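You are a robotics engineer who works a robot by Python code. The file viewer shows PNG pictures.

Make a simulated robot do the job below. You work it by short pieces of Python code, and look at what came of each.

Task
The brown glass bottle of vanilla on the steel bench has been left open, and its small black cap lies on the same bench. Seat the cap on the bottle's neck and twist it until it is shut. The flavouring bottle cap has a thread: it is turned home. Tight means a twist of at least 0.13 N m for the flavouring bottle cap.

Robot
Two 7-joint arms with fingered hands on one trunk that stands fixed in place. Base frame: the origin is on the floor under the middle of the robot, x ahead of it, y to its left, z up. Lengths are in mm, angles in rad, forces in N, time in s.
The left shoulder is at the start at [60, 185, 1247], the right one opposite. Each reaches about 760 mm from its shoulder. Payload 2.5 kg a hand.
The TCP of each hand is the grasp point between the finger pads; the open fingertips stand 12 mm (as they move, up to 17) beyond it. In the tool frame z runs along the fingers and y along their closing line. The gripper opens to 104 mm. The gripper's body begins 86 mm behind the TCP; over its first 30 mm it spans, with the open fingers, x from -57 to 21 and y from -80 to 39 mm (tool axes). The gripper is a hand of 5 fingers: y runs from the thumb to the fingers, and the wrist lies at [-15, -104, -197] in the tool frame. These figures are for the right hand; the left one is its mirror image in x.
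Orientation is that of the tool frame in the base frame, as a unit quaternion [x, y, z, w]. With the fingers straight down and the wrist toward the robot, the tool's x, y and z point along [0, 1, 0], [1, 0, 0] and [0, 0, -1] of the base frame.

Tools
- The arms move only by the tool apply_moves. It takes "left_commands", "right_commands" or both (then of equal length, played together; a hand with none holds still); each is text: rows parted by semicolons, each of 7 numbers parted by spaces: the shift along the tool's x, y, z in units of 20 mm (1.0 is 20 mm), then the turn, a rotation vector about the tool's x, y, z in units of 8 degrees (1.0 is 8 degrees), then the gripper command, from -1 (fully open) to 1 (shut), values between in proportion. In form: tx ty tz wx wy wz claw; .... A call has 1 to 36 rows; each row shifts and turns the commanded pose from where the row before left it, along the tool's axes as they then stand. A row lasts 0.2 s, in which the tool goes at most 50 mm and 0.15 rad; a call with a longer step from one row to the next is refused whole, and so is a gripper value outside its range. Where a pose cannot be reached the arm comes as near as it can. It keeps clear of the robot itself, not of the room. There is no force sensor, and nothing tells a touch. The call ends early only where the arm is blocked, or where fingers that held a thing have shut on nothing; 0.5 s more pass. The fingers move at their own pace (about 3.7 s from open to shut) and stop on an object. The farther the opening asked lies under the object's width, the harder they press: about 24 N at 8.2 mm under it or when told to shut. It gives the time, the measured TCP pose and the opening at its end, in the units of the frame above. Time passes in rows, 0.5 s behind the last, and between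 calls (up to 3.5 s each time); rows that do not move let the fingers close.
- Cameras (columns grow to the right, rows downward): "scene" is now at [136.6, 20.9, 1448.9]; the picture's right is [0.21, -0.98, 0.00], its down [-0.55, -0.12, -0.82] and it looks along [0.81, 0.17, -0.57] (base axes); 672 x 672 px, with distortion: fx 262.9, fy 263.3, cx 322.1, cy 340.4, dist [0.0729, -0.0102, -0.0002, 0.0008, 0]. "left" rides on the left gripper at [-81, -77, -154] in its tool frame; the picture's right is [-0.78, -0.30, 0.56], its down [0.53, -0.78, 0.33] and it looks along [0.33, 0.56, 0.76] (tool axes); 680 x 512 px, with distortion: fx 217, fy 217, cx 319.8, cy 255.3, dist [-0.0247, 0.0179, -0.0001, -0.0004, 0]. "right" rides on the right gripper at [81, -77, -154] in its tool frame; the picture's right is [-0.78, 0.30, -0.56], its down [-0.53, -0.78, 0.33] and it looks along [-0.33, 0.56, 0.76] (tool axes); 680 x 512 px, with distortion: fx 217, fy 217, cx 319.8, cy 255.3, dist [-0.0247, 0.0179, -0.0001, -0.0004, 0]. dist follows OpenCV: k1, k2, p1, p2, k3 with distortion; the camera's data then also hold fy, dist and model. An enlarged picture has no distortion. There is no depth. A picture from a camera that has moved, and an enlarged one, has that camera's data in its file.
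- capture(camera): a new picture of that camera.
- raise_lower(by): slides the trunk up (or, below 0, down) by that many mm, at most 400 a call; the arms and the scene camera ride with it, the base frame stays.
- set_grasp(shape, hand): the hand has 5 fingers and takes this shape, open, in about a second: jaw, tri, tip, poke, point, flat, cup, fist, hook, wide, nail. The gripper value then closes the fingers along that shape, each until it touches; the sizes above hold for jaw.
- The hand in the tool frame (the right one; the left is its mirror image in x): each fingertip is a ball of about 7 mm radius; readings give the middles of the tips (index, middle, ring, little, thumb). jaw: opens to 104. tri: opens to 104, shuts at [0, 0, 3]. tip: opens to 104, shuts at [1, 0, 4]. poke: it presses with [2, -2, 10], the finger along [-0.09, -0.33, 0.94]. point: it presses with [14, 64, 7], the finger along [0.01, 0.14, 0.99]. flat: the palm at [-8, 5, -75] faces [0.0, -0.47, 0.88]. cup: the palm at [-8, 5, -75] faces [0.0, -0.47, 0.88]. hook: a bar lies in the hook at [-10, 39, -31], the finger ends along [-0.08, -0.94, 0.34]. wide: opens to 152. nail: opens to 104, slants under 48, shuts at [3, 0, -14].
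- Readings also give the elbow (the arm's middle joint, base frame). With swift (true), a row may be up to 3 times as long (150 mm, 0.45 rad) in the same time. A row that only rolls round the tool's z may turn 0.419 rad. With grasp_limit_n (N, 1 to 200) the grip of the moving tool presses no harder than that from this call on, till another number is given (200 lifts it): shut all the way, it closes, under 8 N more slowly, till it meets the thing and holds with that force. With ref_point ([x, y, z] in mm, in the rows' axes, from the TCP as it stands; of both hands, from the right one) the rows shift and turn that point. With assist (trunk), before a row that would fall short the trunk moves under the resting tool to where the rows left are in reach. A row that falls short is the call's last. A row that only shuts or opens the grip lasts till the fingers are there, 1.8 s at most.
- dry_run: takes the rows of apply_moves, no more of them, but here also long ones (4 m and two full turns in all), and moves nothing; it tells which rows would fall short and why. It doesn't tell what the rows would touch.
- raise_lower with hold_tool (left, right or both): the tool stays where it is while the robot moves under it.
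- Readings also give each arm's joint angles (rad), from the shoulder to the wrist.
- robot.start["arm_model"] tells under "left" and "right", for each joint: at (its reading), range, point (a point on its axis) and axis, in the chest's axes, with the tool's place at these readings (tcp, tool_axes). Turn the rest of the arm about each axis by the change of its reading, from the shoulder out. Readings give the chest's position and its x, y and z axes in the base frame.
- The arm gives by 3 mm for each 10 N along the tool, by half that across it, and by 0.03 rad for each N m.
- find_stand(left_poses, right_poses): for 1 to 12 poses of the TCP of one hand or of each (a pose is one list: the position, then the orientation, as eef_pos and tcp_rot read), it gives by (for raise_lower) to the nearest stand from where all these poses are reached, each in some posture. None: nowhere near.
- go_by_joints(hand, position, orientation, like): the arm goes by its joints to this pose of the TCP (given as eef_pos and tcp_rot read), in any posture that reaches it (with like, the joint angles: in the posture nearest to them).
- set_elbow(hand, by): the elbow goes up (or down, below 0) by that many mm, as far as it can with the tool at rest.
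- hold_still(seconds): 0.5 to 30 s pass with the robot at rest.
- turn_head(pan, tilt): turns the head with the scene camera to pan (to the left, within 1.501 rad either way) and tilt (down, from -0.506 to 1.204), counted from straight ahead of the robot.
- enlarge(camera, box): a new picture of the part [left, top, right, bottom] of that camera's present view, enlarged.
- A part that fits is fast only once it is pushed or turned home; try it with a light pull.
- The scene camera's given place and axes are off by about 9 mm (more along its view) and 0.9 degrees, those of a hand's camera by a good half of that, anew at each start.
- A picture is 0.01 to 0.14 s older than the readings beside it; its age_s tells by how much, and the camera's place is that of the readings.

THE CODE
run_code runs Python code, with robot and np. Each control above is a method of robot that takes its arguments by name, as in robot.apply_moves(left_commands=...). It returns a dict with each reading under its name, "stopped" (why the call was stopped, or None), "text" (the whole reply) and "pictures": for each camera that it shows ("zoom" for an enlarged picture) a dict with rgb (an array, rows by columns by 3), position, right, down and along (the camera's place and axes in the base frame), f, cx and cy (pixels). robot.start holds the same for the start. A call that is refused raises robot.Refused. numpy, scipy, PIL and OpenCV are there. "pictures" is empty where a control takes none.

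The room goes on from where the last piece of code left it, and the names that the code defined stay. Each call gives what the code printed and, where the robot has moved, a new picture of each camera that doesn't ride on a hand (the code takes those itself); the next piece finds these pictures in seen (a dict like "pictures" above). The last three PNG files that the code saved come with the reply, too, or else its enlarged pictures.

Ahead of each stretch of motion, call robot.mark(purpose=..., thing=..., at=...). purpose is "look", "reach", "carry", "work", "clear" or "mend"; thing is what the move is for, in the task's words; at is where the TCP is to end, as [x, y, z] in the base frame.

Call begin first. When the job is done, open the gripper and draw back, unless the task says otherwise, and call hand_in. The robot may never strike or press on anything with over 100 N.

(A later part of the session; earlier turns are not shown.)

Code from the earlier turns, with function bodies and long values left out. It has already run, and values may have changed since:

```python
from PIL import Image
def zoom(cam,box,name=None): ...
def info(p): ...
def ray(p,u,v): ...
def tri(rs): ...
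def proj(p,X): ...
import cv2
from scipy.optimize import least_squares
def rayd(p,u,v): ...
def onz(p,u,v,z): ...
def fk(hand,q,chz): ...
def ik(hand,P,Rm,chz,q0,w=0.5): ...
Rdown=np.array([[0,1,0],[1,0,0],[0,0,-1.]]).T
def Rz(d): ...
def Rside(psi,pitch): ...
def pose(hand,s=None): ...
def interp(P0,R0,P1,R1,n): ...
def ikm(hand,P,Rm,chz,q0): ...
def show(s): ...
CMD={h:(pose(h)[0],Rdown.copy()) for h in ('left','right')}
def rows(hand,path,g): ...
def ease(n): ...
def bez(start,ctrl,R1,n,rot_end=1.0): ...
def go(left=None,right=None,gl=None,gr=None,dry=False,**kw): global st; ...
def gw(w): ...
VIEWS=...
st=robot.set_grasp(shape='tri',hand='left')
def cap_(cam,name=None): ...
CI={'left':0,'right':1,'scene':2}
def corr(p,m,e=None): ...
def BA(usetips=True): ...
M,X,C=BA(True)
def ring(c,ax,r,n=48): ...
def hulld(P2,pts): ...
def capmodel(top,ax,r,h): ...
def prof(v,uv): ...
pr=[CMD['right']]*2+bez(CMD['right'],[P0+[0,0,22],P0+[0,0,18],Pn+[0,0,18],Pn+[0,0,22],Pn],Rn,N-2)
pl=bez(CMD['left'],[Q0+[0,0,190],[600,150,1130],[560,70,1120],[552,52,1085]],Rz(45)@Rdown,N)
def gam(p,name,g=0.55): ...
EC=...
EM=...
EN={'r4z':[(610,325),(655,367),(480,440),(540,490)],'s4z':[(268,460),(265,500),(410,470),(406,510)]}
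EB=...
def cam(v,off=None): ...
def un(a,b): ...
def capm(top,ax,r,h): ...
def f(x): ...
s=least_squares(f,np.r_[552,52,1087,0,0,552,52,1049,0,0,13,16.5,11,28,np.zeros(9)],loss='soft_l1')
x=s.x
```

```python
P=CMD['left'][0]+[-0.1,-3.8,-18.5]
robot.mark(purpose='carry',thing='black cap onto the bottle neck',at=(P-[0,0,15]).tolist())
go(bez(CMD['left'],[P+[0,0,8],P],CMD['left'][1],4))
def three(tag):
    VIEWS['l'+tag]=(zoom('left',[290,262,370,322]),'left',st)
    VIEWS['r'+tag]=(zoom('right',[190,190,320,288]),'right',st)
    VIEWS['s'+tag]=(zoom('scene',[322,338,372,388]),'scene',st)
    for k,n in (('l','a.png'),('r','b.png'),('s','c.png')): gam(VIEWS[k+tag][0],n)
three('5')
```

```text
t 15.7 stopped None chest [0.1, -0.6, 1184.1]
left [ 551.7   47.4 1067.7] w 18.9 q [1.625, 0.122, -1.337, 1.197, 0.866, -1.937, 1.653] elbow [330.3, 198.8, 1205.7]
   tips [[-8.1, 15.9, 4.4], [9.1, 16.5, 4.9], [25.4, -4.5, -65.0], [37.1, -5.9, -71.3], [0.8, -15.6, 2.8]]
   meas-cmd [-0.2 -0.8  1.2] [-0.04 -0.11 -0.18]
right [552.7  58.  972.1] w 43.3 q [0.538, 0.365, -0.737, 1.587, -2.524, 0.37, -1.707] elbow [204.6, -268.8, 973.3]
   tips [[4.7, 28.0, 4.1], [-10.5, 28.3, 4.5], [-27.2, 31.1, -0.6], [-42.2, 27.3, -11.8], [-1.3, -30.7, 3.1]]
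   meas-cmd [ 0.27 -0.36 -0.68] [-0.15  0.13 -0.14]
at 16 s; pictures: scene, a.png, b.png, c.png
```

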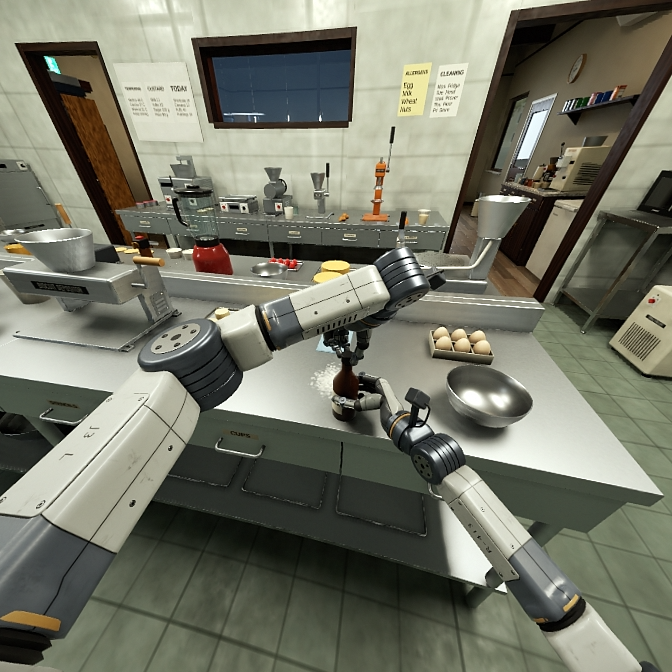

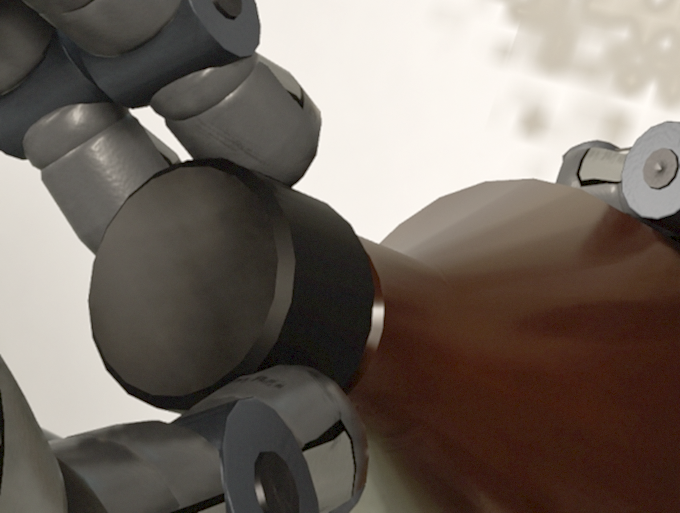

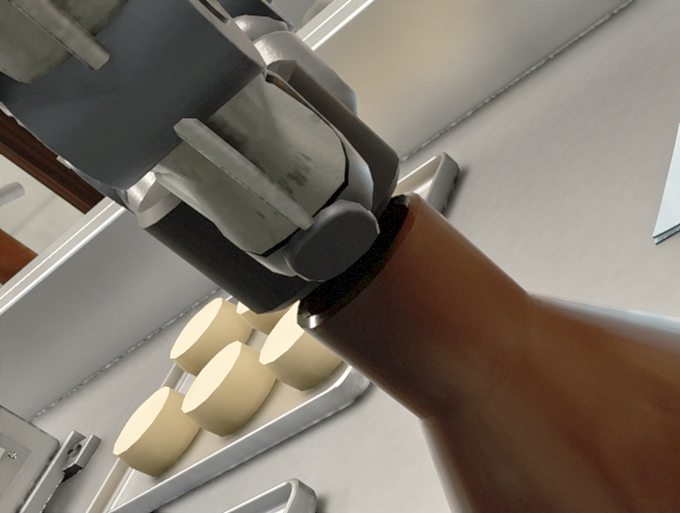

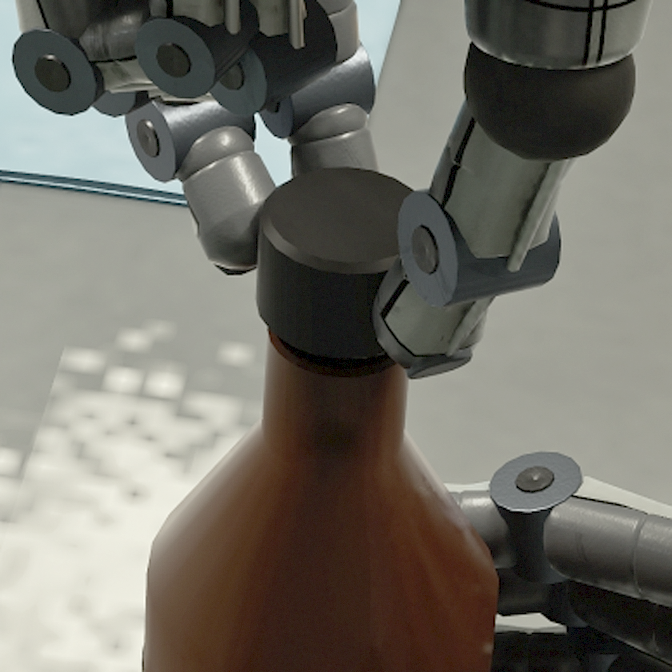

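```python
P=CMD['left'][0]+[0,-0.2,-14]
robot.mark(purpose='carry',thing='black cap onto the bottle neck',at=P.tolist())
go(bez(CMD['left'],[P],CMD['left'][1],5))
three('6')
```

```text
t 17.2 stopped None chest [-2.5, 1.1, 1187.9]
left [ 549.8   47.8 1066.2] w 19.9 q [1.681, 0.145, -1.466, 1.222, 0.977, -1.864, 1.726] elbow [327.4, 205.7, 1218.6]
   tips [[-8.1, 15.9, 4.4], [9.3, 17.4, 3.3], [25.4, -4.5, -65.0], [37.1, -5.9, -71.3], [0.8, -15.6, 2.8]]
   meas-cmd [-2.1 -0.2 13.7] [-0.14 -0.93 -0.03]
right [550.6  57.9 973.4] w 43.2 q [0.532, 0.363, -0.744, 1.571, -2.524, 0.351, -1.712] elbow [200.9, -266.4, 973.1]
   tips [[4.7, 28.0, 4.1], [-10.8, 30.2, 3.9], [-27.9, 31.9, -0.3], [-42.6, 26.6, -11.4], [-1.8, -30.5, 2.5]]
   meas-cmd [-1.83 -0.46  0.62] [-0.12 -0.07 -0.41]
at 17 s; pictures: scene, a.png, b.png, c.png
```

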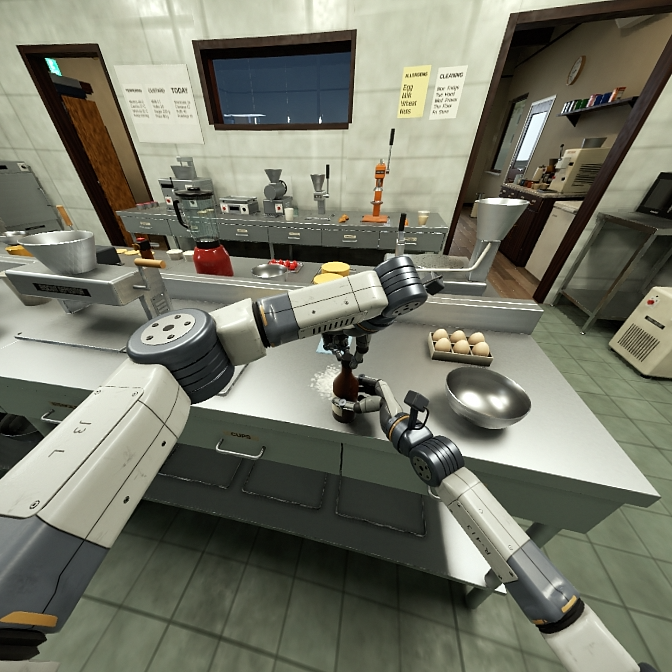

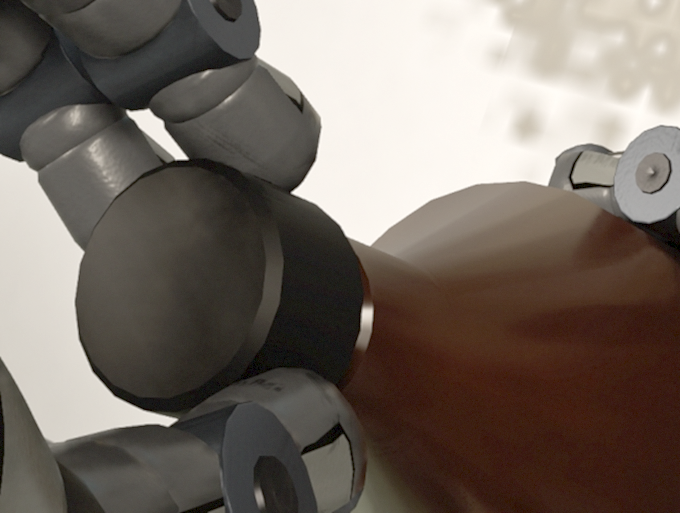

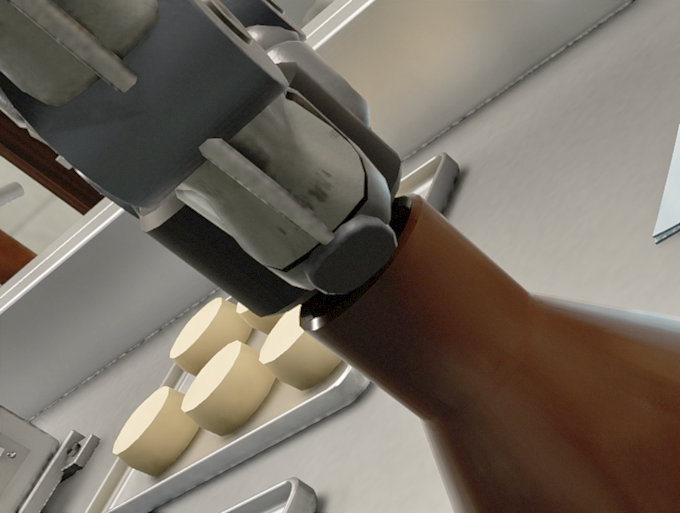

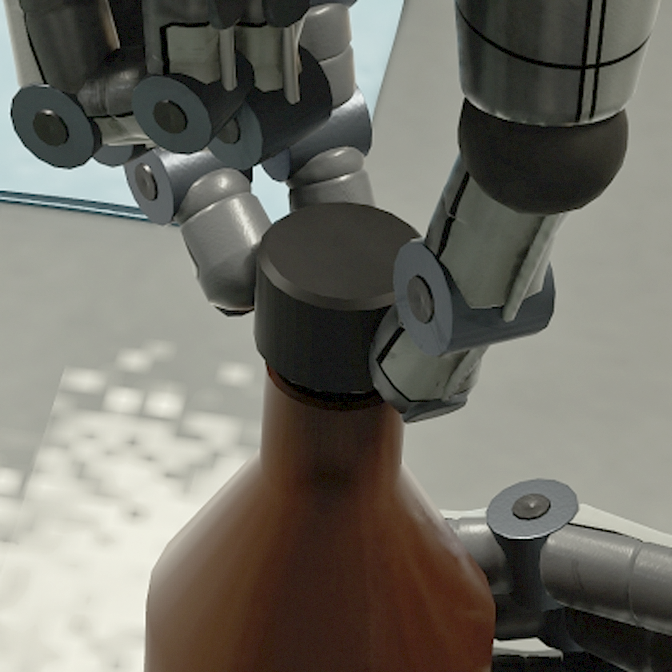

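```python
print(st['text'])
print(CMD['left'][0])
go([CMD['left']],dry=True)
P,Rm=CMD['left']; print([ (P+Rm@np.array(t)).round(1) for t in st['left_fingertips']])
P,Rm=pose('left'); print([ (P+Rm@np.array(t)).round(1) for t in st['left_fingertips']])
gam(zoom('right',[235,215,285,262]),'a.png',0.45)
```

```text
clock: 17.2
left_eef_pos: [549.8, 47.8, 1066.2]
left_tcp_rot: [0.383, 0.924, 0.002, 0.008]
left_gripper_width: 19.9
left_shape: tri
left_fingertips: [[-8.1, 15.9, 4.4], [9.3, 17.4, 3.3], [25.4, -4.5, -65.0], [37.1, -5.9, -71.3], [0.8, -15.6, 2.8]]
left_joint angles: [1.681, 0.145, -1.466, 1.222, 0.977, -1.864, 1.726]
left_elbow: [327.4, 205.7, 1218.6]
right_eef_pos: [550.6, 57.9, 973.4]
right_tcp_rot: [0.61, 0.491, 0.485, -0.389]
right_gripper_width: 43.2
right_shape: jaw
right_fingertips: [[4.7, 28.0, 4.1], [-10.8, 30.2, 3.9], [-27.9, 31.9, -0.3], [-42.6, 26.6, -11.4], [-1.8, -30.5, 2.5]]
right_joint angles: [0.532, 0.363, -0.744, 1.571, -2.524, 0.351, -1.712]
right_elbow: [200.9, -266.4, 973.1]
left joints allow a turn about the tool's z of: [2.443, -0.698]
trunk travel left (down, up): [-582.0, 358.0]
chest position: [-2.5, 1.1, 1187.9]
chest axes: [[1.0, 0.0, 0.0023], [0.0, 1.0, 0.0], [-0.0023, 0.0, 1.0]]
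head pan, tilt: [0.213, 0.604]
[ 551.9   48.  1052.5]
every row is in reach
left fingertips at the last pose, as now bent (base frame): [[568.0, 54.0, 1048.0], [557.0, 67.0, 1049.0], [530.0, 63.0, 1117.0], [521.0, 70.0, 1123.0], [540.0, 37.0, 1049.0]]
[array([ 568.9,   53.5, 1048.1]), array([ 557.6,   66.9, 1049.2]), array([ 530.8,   62.8, 1117.5]), array([ 521.5,   70.1, 1123.8]), array([ 540.3,   37.5, 1049.7])]
[array([ 566.8,   53.3, 1062.1]), array([ 555.6,   66.7, 1062.9]), array([ 527.6,   62.7, 1130.8]), array([ 518.2,   70. , 1136.9]), array([ 538.2,   37.3, 1063.2])]
at 17 s; pictures: scene, a.png
```

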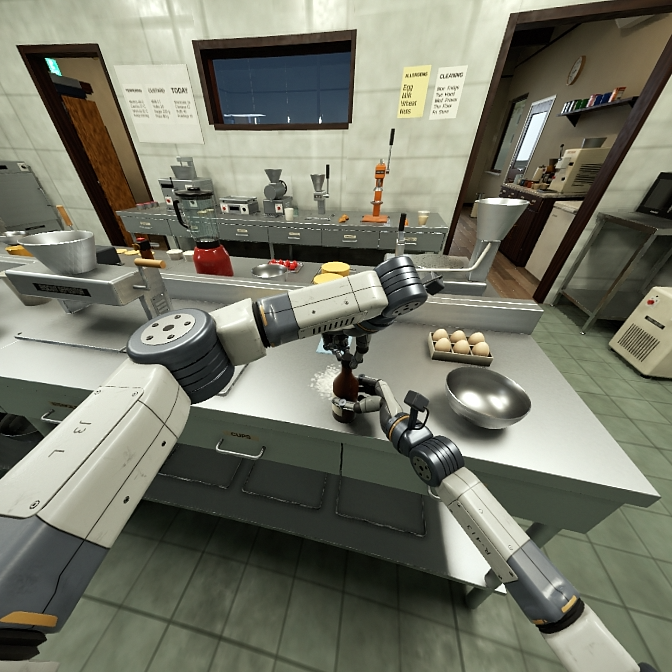

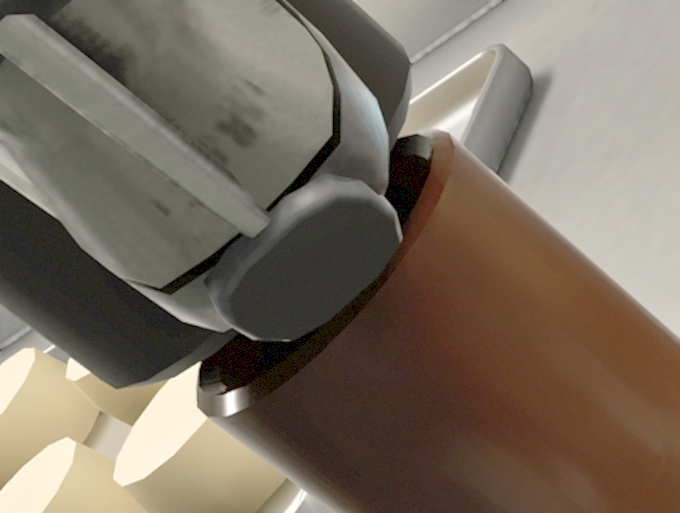

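```python
ct=np.array([0.3,1.2,0]); AX=(CMD['left'][0]+CMD['left'][1]@ct)[:2]; print(AX)
def lp(yaw,z):
    Rm=Rz(yaw)@Rdown; return (np.r_[AX,z]-Rm@ct,Rm)
def trap(n):
    v=np.minimum(1,np.minimum(np.arange(1,n+1),np.arange(n,0,-1))/2.5); return np.cumsum(v)/v.sum()
def turn(y0,y1,z0,z1,n): return [lp(y0+(y1-y0)*t,z0+(z1-z0)*t) for t in trap(n)]
pl=[lp(45,1059),lp(45,1065)]+turn(45,-80,1065,1064,17)
r=go(pl,dry=True)
if r['text'].startswith('every row'):
    robot.mark(purpose='work',thing='twist the black cap shut',at=pl[-1][0].tolist())
    go(pl); three('7')
```

```text
[552.54  49.06]
every row is in reach
left fingertips at the last pose, as now bent (base frame): [[547.0, 34.0, 1059.0], [564.0, 36.0, 1060.0], [576.0, 60.0, 1128.0], [587.0, 63.0, 1134.0], [549.0, 67.0, 1060.0]]
t 21.5 stopped None chest [0.0, 0.2, 1187.3]
left [ 551.9   50.5 1067.1] w 19.2 q [1.555, 0.347, -1.162, 0.892, 1.794, -1.449, -0.848] elbow [318.9, 258.9, 1192.2]
   tips [[-8.1, 15.9, 4.4], [10.0, 17.4, 4.0], [25.4, -4.5, -65.0], [37.1, -5.9, -71.3], [0.8, -15.6, 2.8]]
   meas-cmd [-0.13  0.31  3.1 ] [-0.25  0.21  0.1 ]
right [552.8  58.5 973. ] w 43.3 q [0.536, 0.365, -0.742, 1.578, -2.524, 0.356, -1.71] elbow [203.6, -267.7, 973.4]
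   tips [[4.7, 28.0, 4.1], [-10.9, 28.5, 3.9], [-28.9, 31.2, 1.1], [-42.5, 26.1, -11.6], [-0.2, -31.7, 2.6]]
   meas-cmd [0.37 0.14 0.22] [-0.12 -0.05 -0.19]
at 21 s; pictures: scene, a.png, b.png, c.png
```

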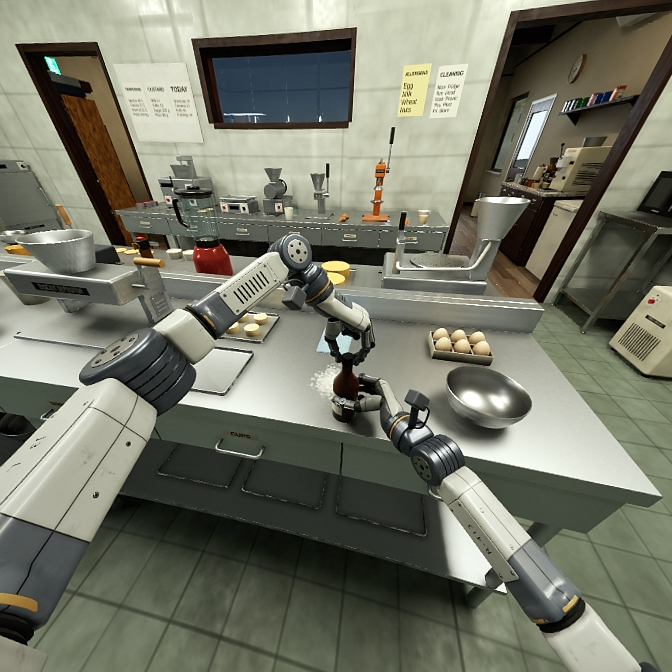

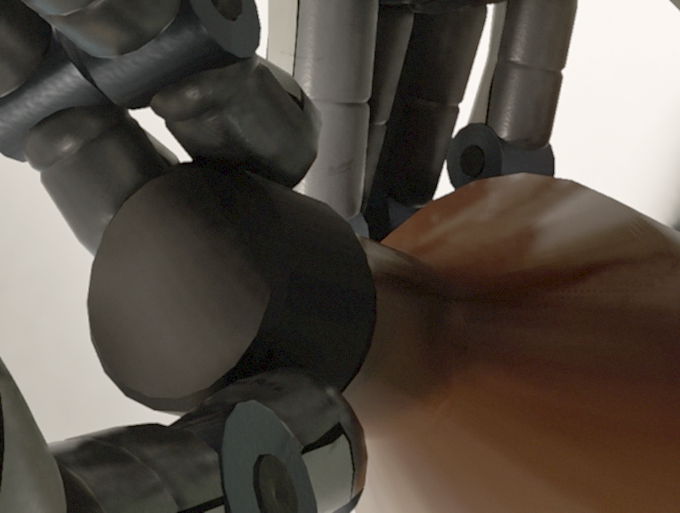

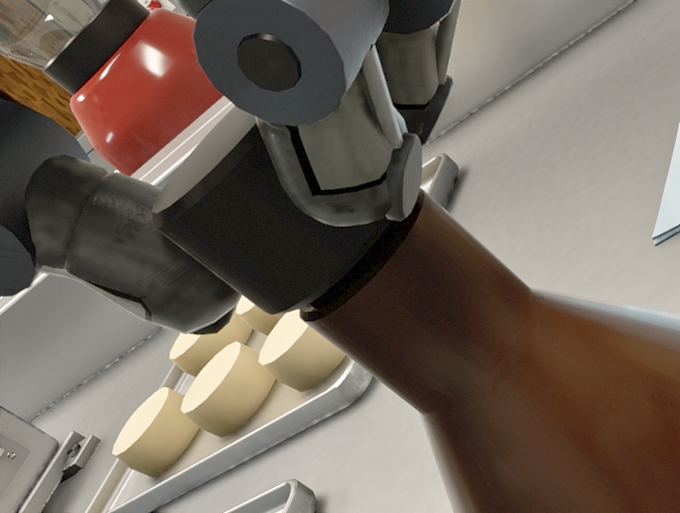

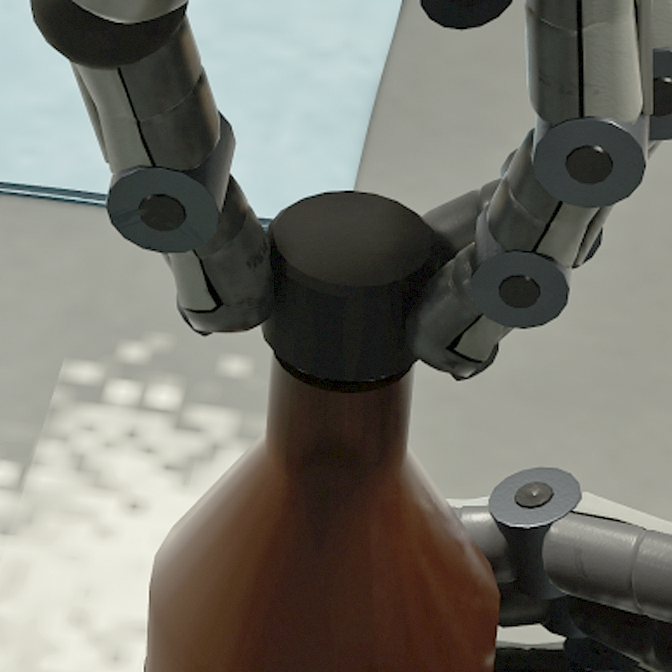

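```python
def back(y0,y1,z):
    d=y1-y0; ys=y0+np.r_[7,7+(d-14)*np.cumsum([.13,.18,.19,.19,.18,.13]),d]
    Pm=np.r_[AX,z]
    return [CMD['left']]+[(Pm,Rz(y)@Rdown) for y in ys[:-1]]+[lp(y1,z)]
pl=back(-80,45,1066)
r=go(pl,gl=gw(40),dry=True)
if r['text'].startswith('every row'):
    robot.mark(purpose='work',thing='new grip on the black cap for the next twist',at=pl[-1][0].tolist())
    go(pl,gl=gw(40)); three('8')
```

```text
every row is in reach
left fingertips at the last pose, as now bent (base frame): [[569.0, 54.0, 1061.0], [557.0, 67.0, 1061.0], [531.0, 63.0, 1130.0], [521.0, 71.0, 1136.0], [540.0, 37.0, 1062.0]]
t 24.6 stopped None chest [0.2, 0.2, 1187.1]
left [ 550.2   47.8 1065.1] w 41.3 q [1.714, 0.136, -1.504, 1.201, 1.03, -1.854, 1.723] elbow [327.4, 201.4, 1229.4]
   tips [[-9.8, 27.2, 3.7], [9.2, 27.1, 4.0], [25.5, -6.9, -54.8], [36.5, -8.9, -61.6], [0.3, -29.2, 2.9]]
   meas-cmd [-1.7 -0.2 -0.9] [0.24 0.27 0.08]
right [552.6  58.9 973.1] w 43.5 q [0.534, 0.365, -0.74, 1.58, -2.522, 0.36, -1.71] elbow [203.6, -267.7, 973.4]
   tips [[5.4, 27.1, 3.4], [-10.9, 28.5, 3.9], [-28.1, 31.0, -0.1], [-42.5, 26.1, -11.6], [-0.2, -31.7, 2.6]]
   meas-cmd [0.17 0.54 0.32] [-0.05  0.01 -0.13]
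at 25 s; pictures: scene, a.png, b.png, c.png
```

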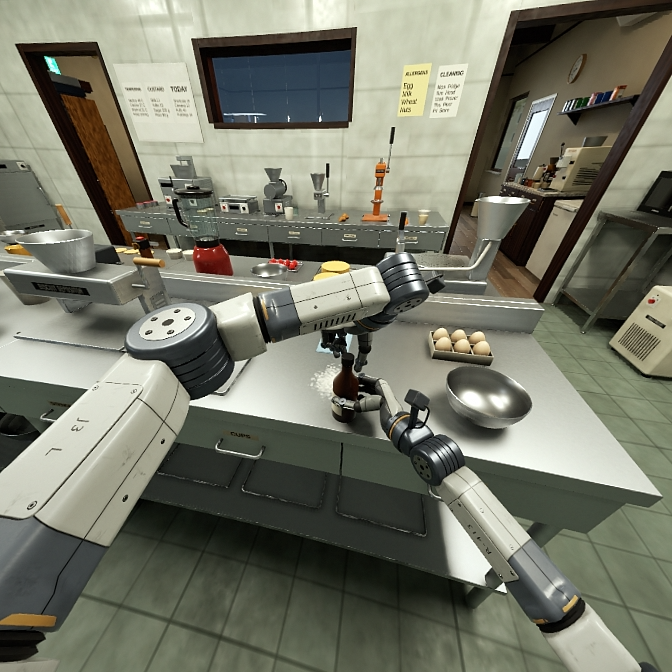

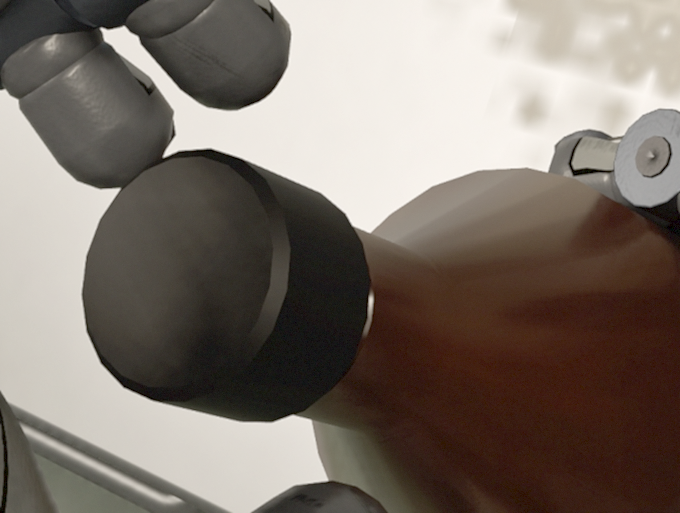

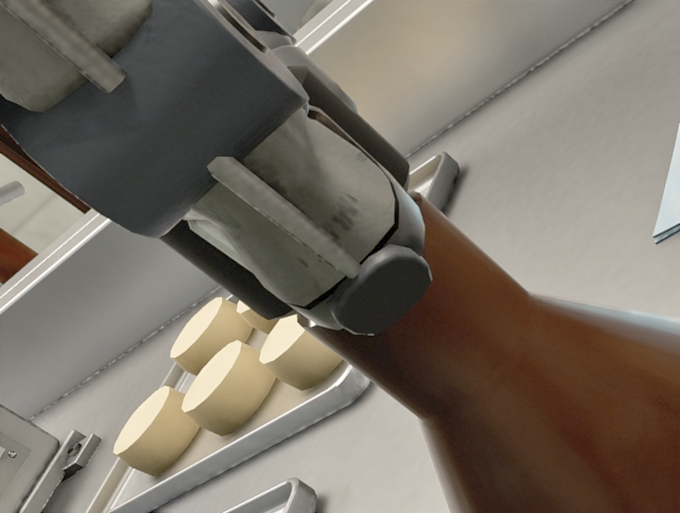

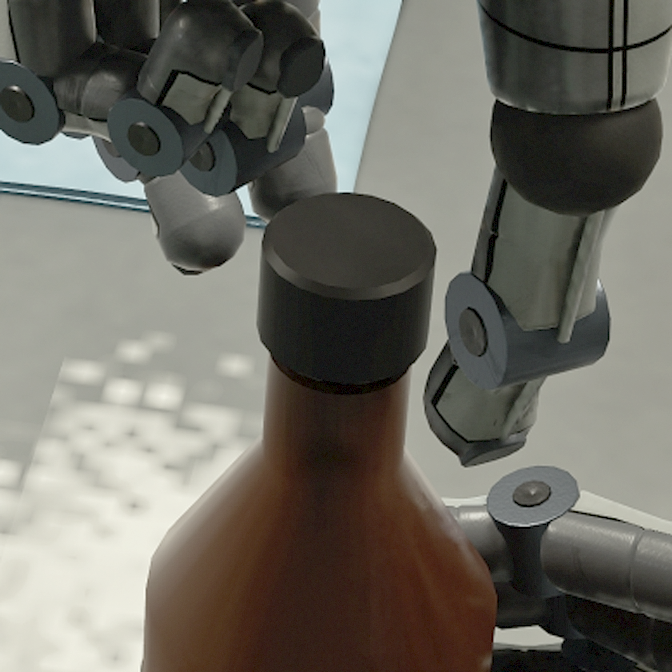

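```python
VIEWS['s8b']=(zoom('scene',[300,335,400,435]),'scene',st)
robot.mark(purpose='work',thing='twist the black cap shut',at=lp(-80,1064.3)[0].tolist())
go([CMD['left']]*2,gl=1,grasp_limit_n=18); three('9')
pl=turn(45,-80,1065.7,1064.3,17)
go(pl); three('10')
VIEWS['s10b']=(zoom('scene',[300,335,400,435]),'scene',st)
```

```text
t 26.5 stopped None chest [0.3, 0.3, 1187.0]
left [ 550.6   48.2 1065.3] w 18.9 q [1.714, 0.138, -1.504, 1.201, 1.03, -1.852, 1.719] elbow [327.4, 201.4, 1229.4]
   tips [[-8.6, 15.9, 4.5], [8.9, 15.1, 3.9], [24.3, -6.8, -60.9], [36.1, -7.7, -67.1], [0.5, -17.0, 2.8]]
   meas-cmd [-1.3  0.2 -0.7] [ 0.24  0.27 -0.18]
right [552.6  58.7 973.1] w 43.5 q [0.536, 0.365, -0.74, 1.58, -2.522, 0.36, -1.71] elbow [203.6, -267.7, 973.4]
   tips [[5.4, 27.1, 3.4], [-11.5, 29.6, 2.8], [-27.6, 30.1, -0.2], [-42.5, 26.1, -11.6], [-0.2, -31.7, 2.6]]
   meas-cmd [0.17 0.34 0.32] [-0.05  0.01 -0.13]
t 30.3 stopped None chest [0.3, 0.3, 1186.9]
left [ 551.3   51.4 1063.3] w 17.2 q [1.552, 0.344, -1.157, 0.887, 1.791, -1.452, -0.857] elbow [321.6, 256.7, 1190.4]
   tips [[-8.6, 15.9, 4.5], [9.2, 15.2, 3.5], [24.7, -3.4, -66.1], [37.5, -6.2, -70.7], [-1.0, -16.6, 2.8]]
   meas-cmd [-0.73  1.21 -1.  ] [-0.13  0.22 -0.24]
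right [552.9  58.9 972.9] w 43.5 q [0.534, 0.363, -0.737, 1.581, -2.527, 0.363, -1.709] elbow [202.9, -270.5, 975.2]
   tips [[5.4, 27.1, 3.4], [-10.9, 28.4, 4.9], [-27.3, 31.1, 0.7], [-42.5, 26.1, -11.6], [-0.2, -31.7, 2.6]]
   meas-cmd [0.47 0.54 0.12] [-0.12 -0.07 -0.41]
at 30 s; pictures: scene, a.png, b.png, c.png
```

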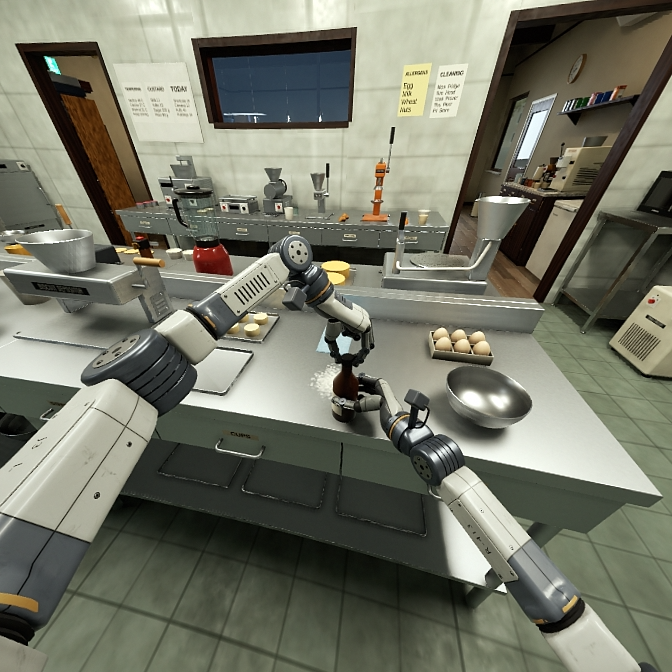

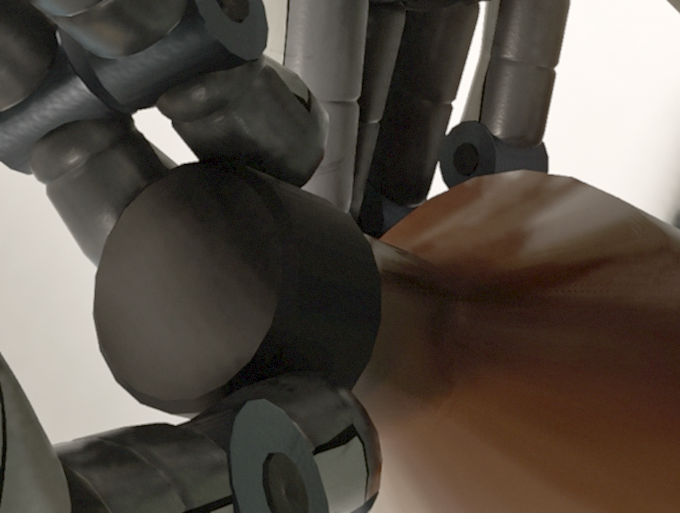

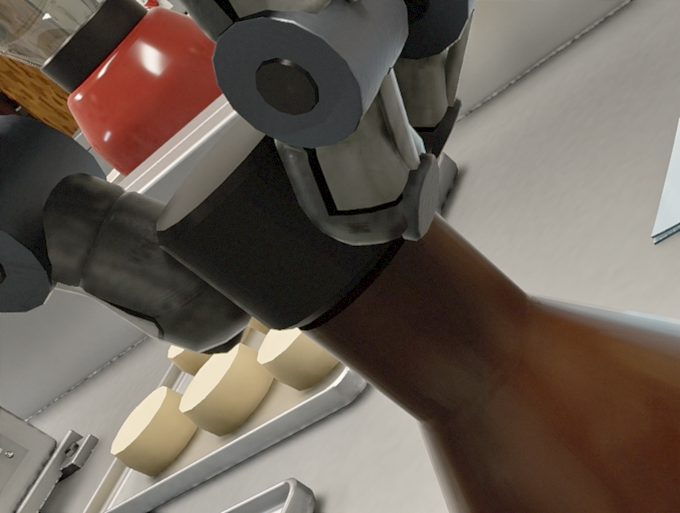

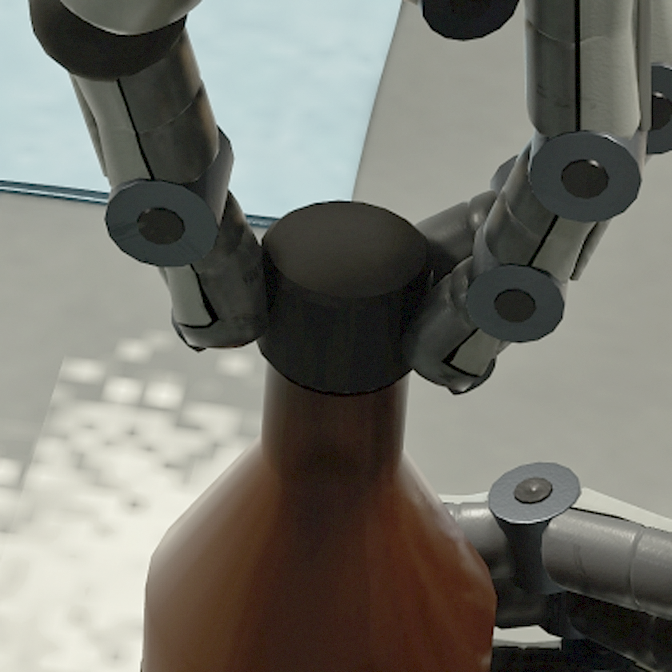

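```python
robot.mark(purpose='work',thing='new grip on the black cap for the next twist',at=lp(45,1065.3)[0].tolist())
pl=back(-80,45,1065.3); pl+= [pl[-1]]*2
go(pl,gl=[gw(40)]*(len(pl)-2)+[1,1],grasp_limit_n=18); three('11')
VIEWS['s11b']=(zoom('scene',[300,335,400,435]),'scene',st)
robot.mark(purpose='work',thing='twist the black cap shut',at=lp(-80,1064.3)[0].tolist())
go(turn(45,-35,1065.2,1064.2,11)); three('12')
VIEWS['s12b']=(zoom('scene',[300,335,400,435]),'scene',st)
def side(keys,name,g=0.5):
    Image.fromarray((255*(np.hstack([VIEWS[k][0]['rgb'] for k in keys])/255.)**g).astype('uint8')).save(name)
side(['l11','l12'],'a.png');side(['r11','r12'],'b.png');side(['s11b','s12b'],'c.png',0.7)
```

```text
t 35.5 stopped None chest [0.4, 0.3, 1187.2]
left [ 552.    50.  1066.1] w 18.9 q [1.7, 0.136, -1.485, 1.197, 1.007, -1.859, 1.71] elbow [327.5, 203.5, 1218.6]
   tips [[-9.3, 15.6, 3.8], [9.4, 15.7, 2.7], [25.2, -7.2, -62.5], [36.0, -7.9, -67.8], [0.2, -17.6, 3.1]]
   meas-cmd [0.1 2.  0.8] [ 0.3   0.12 -0.18]
right [552.8  58.8 972.9] w 43.5 q [0.534, 0.365, -0.74, 1.58, -2.524, 0.36, -1.71] elbow [203.6, -270.0, 975.5]
   tips [[5.4, 27.1, 3.4], [-10.9, 28.4, 4.9], [-27.0, 31.0, 0.3], [-42.5, 26.1, -11.6], [-0.2, -31.7, 2.6]]
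   meas-cmd [0.37 0.44 0.12] [-0.16  0.01 -0.24]
t 38.1 stopped None chest [0.0, 0.1, 1186.0]
left [ 552.2   50.5 1064.1] w 18.7 q [1.59, 0.536, -1.326, 1.438, 1.356, -1.208, 0.314] elbow [303.4, 309.1, 1196.2]
   tips [[-8.8, 17.0, 3.8], [9.9, 12.3, 1.8], [25.3, -4.6, -65.2], [36.6, -5.4, -71.3], [-12.3, -14.7, 2.2]]
   meas-cmd [ 0.82  1.   -0.1 ] [ 0.11 -0.2   0.79]
right [554.3  56.6 973.5] w 42.9 q [0.517, 0.346, -0.714, 1.59, -2.566, 0.382, -1.7] elbow [201.0, -265.8, 968.8]
   tips [[5.4, 27.1, 3.4], [-10.6, 28.5, 2.5], [-27.3, 28.9, -0.6], [-42.5, 26.1, -11.6], [0.9, -31.8, 2.4]]
   meas-cmd [ 1.87 -1.76  0.72] [-0.4   0.04 -1.17]
at 38 s; pictures: scene, a.png, b.png, c.png
```

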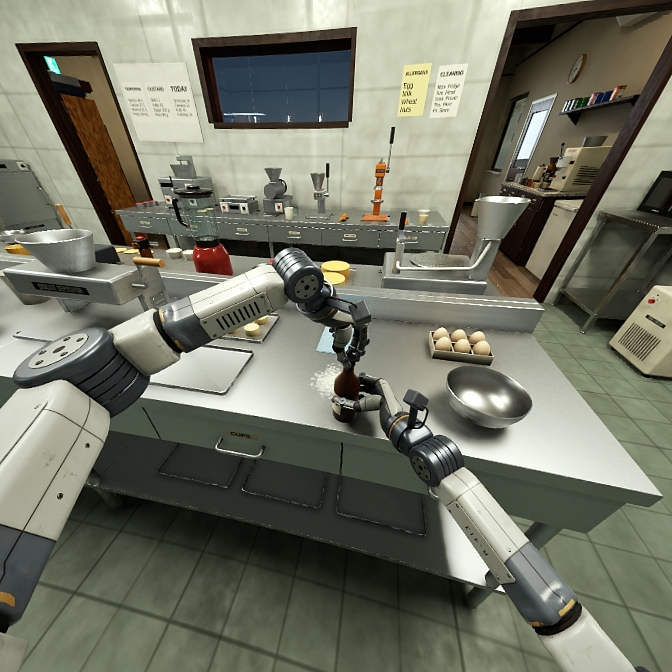

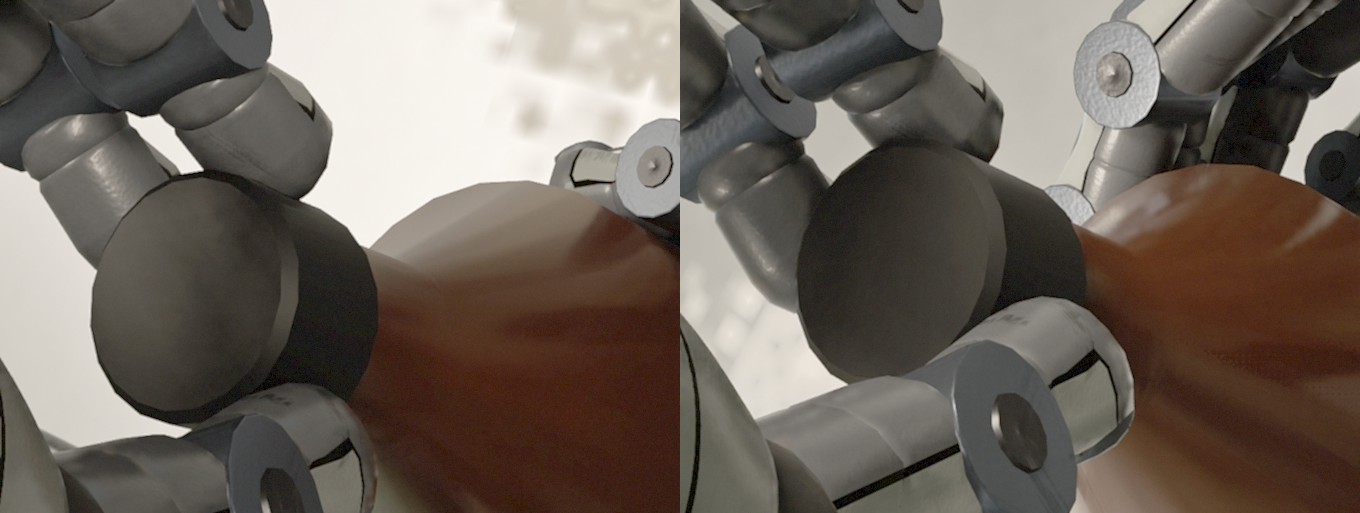

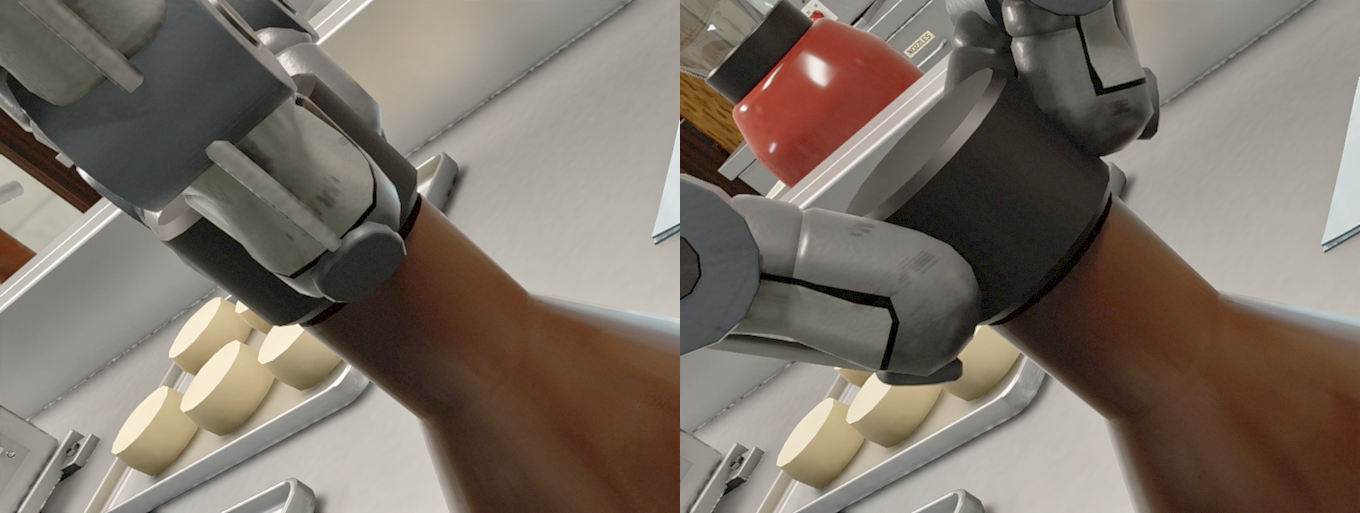

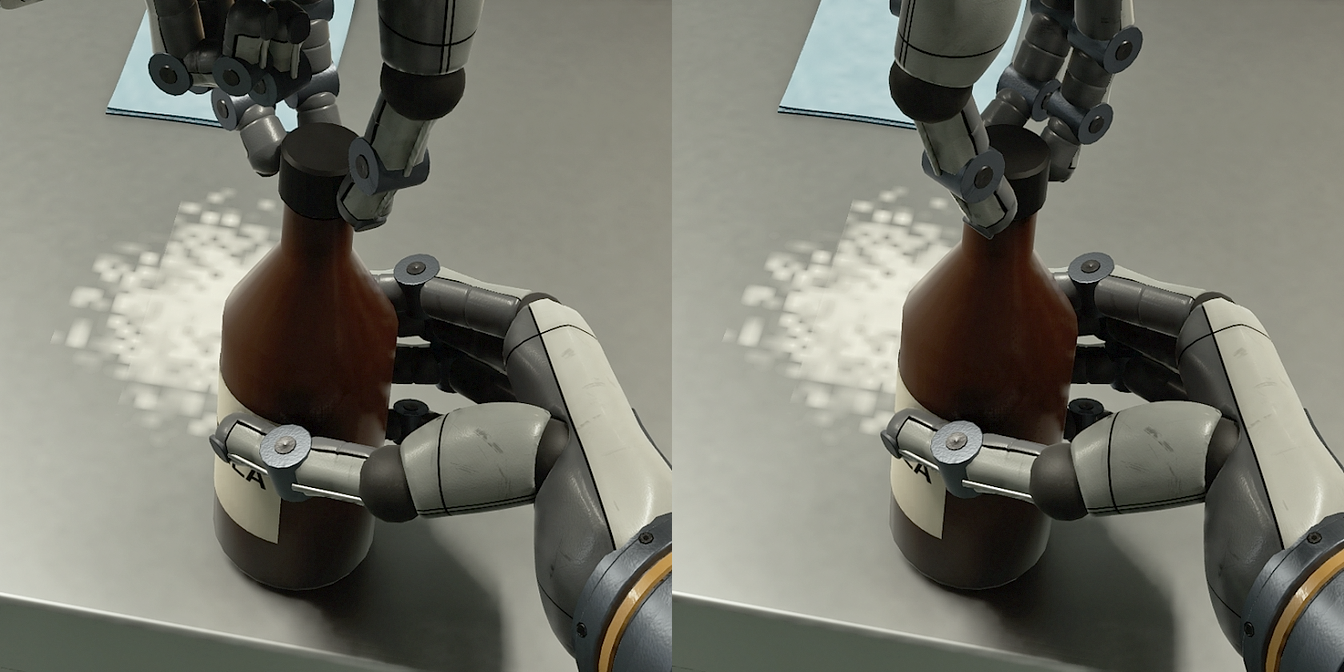

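```python
VIEWS['r12z']=(zoom('right',[235,215,290,257]),'right',st); gam(VIEWS['r12z'][0],'a.png',0.4); print(info(VIEWS['r12z'][0]))
ims=[cv2.resize(VIEWS[k][0]['rgb'][150:370,230:470],None,fx=2,fy=2,interpolation=cv2.INTER_CUBIC) for k in ('r5','r7','r8','r10','r11','r12')]
Image.fromarray((255*(np.vstack([np.hstack(ims[:3]),np.hstack(ims[3:])])/255.)**.42).astype('uint8')).save('b.png')
```

```text
{'position': [447.9, -52.7, 1085.9], 'right': [0.124, -0.7697, -0.6262], 'down': [-0.7112, 0.3711, -0.5971], 'along': [0.692, 0.5194, -0.5014], 'f': 2639.9, 'cx': 1038.7, 'cy': 492.4, 'age_s': 0.112}
at 38 s; pictures: a.png, b.png
```

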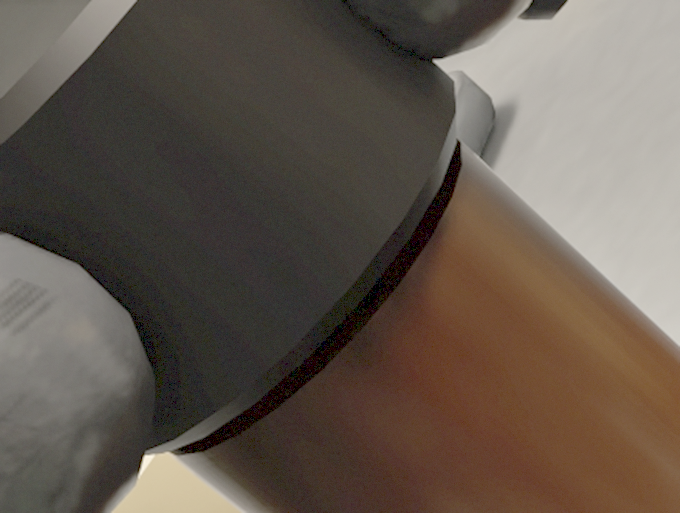

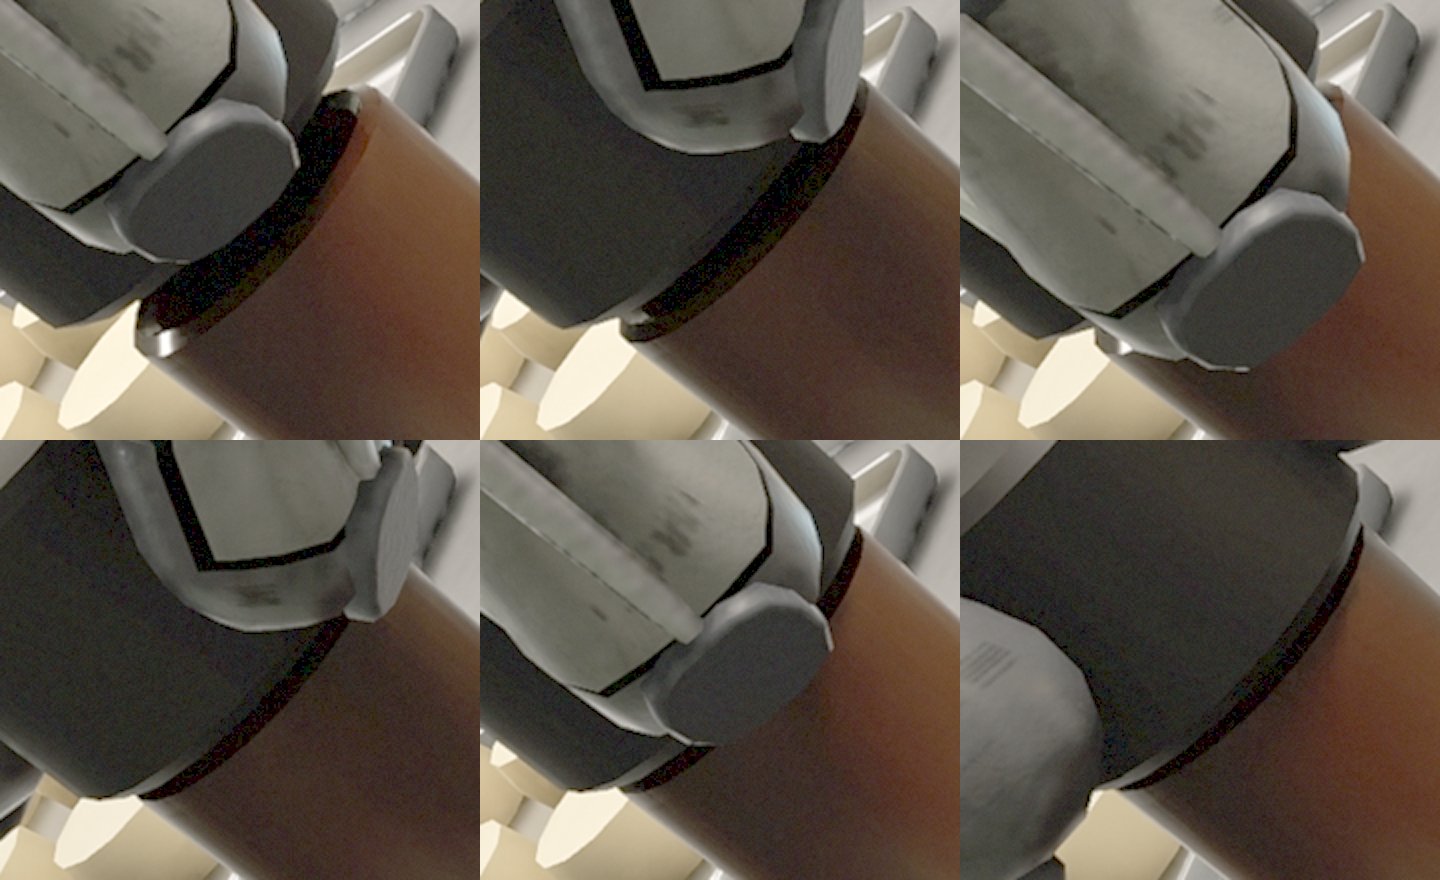

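```python
robot.mark(purpose='work',thing='tighten the black cap',at=lp(-55,1064.2)[0].tolist())
go(turn(-35,-55,1064.2,1064.2,5),gl=1,grasp_limit_n=20); three('13')
VIEWS['s13b']=(zoom('scene',[300,335,400,435]),'scene',st)
VIEWS['r13z']=(zoom('right',[235,215,290,257]),'right',st)
side(['l12','l13'],'a.png');side(['r12z','r13z'],'b.png',.4);side(['s12b','s13b'],'c.png',0.7)
```

```text
t 39.6 stopped None chest [-1.0, 0.5, 1184.8]
left [ 553.    48.1 1065.7] w 18.3 q [1.567, 0.504, -1.269, 1.265, 1.609, -1.21, -0.211] elbow [304.5, 296.6, 1189.6]
   tips [[-10.4, 16.4, 3.2], [9.8, 15.4, 3.7], [25.3, -4.6, -65.2], [36.6, -5.4, -71.3], [-5.1, -15.9, 1.4]]
   meas-cmd [ 1.4  -1.77  1.5 ] [-0.81 -0.49  0.53]
right [553.   60.7 973.1] w 32.5 q [0.52, 0.344, -0.717, 1.592, -2.559, 0.384, -1.7] elbow [199.7, -263.4, 966.0]
   tips [[5.5, 19.6, 2.9], [-10.7, 19.2, 1.9], [-27.4, 22.5, -0.1], [-41.7, 28.6, -11.8], [0.4, -22.3, 2.4]]
   meas-cmd [0.57 2.34 0.32] [-0.09  0.23 -0.79]
at 40 s; pictures: scene, a.png, b.png, c.png
```

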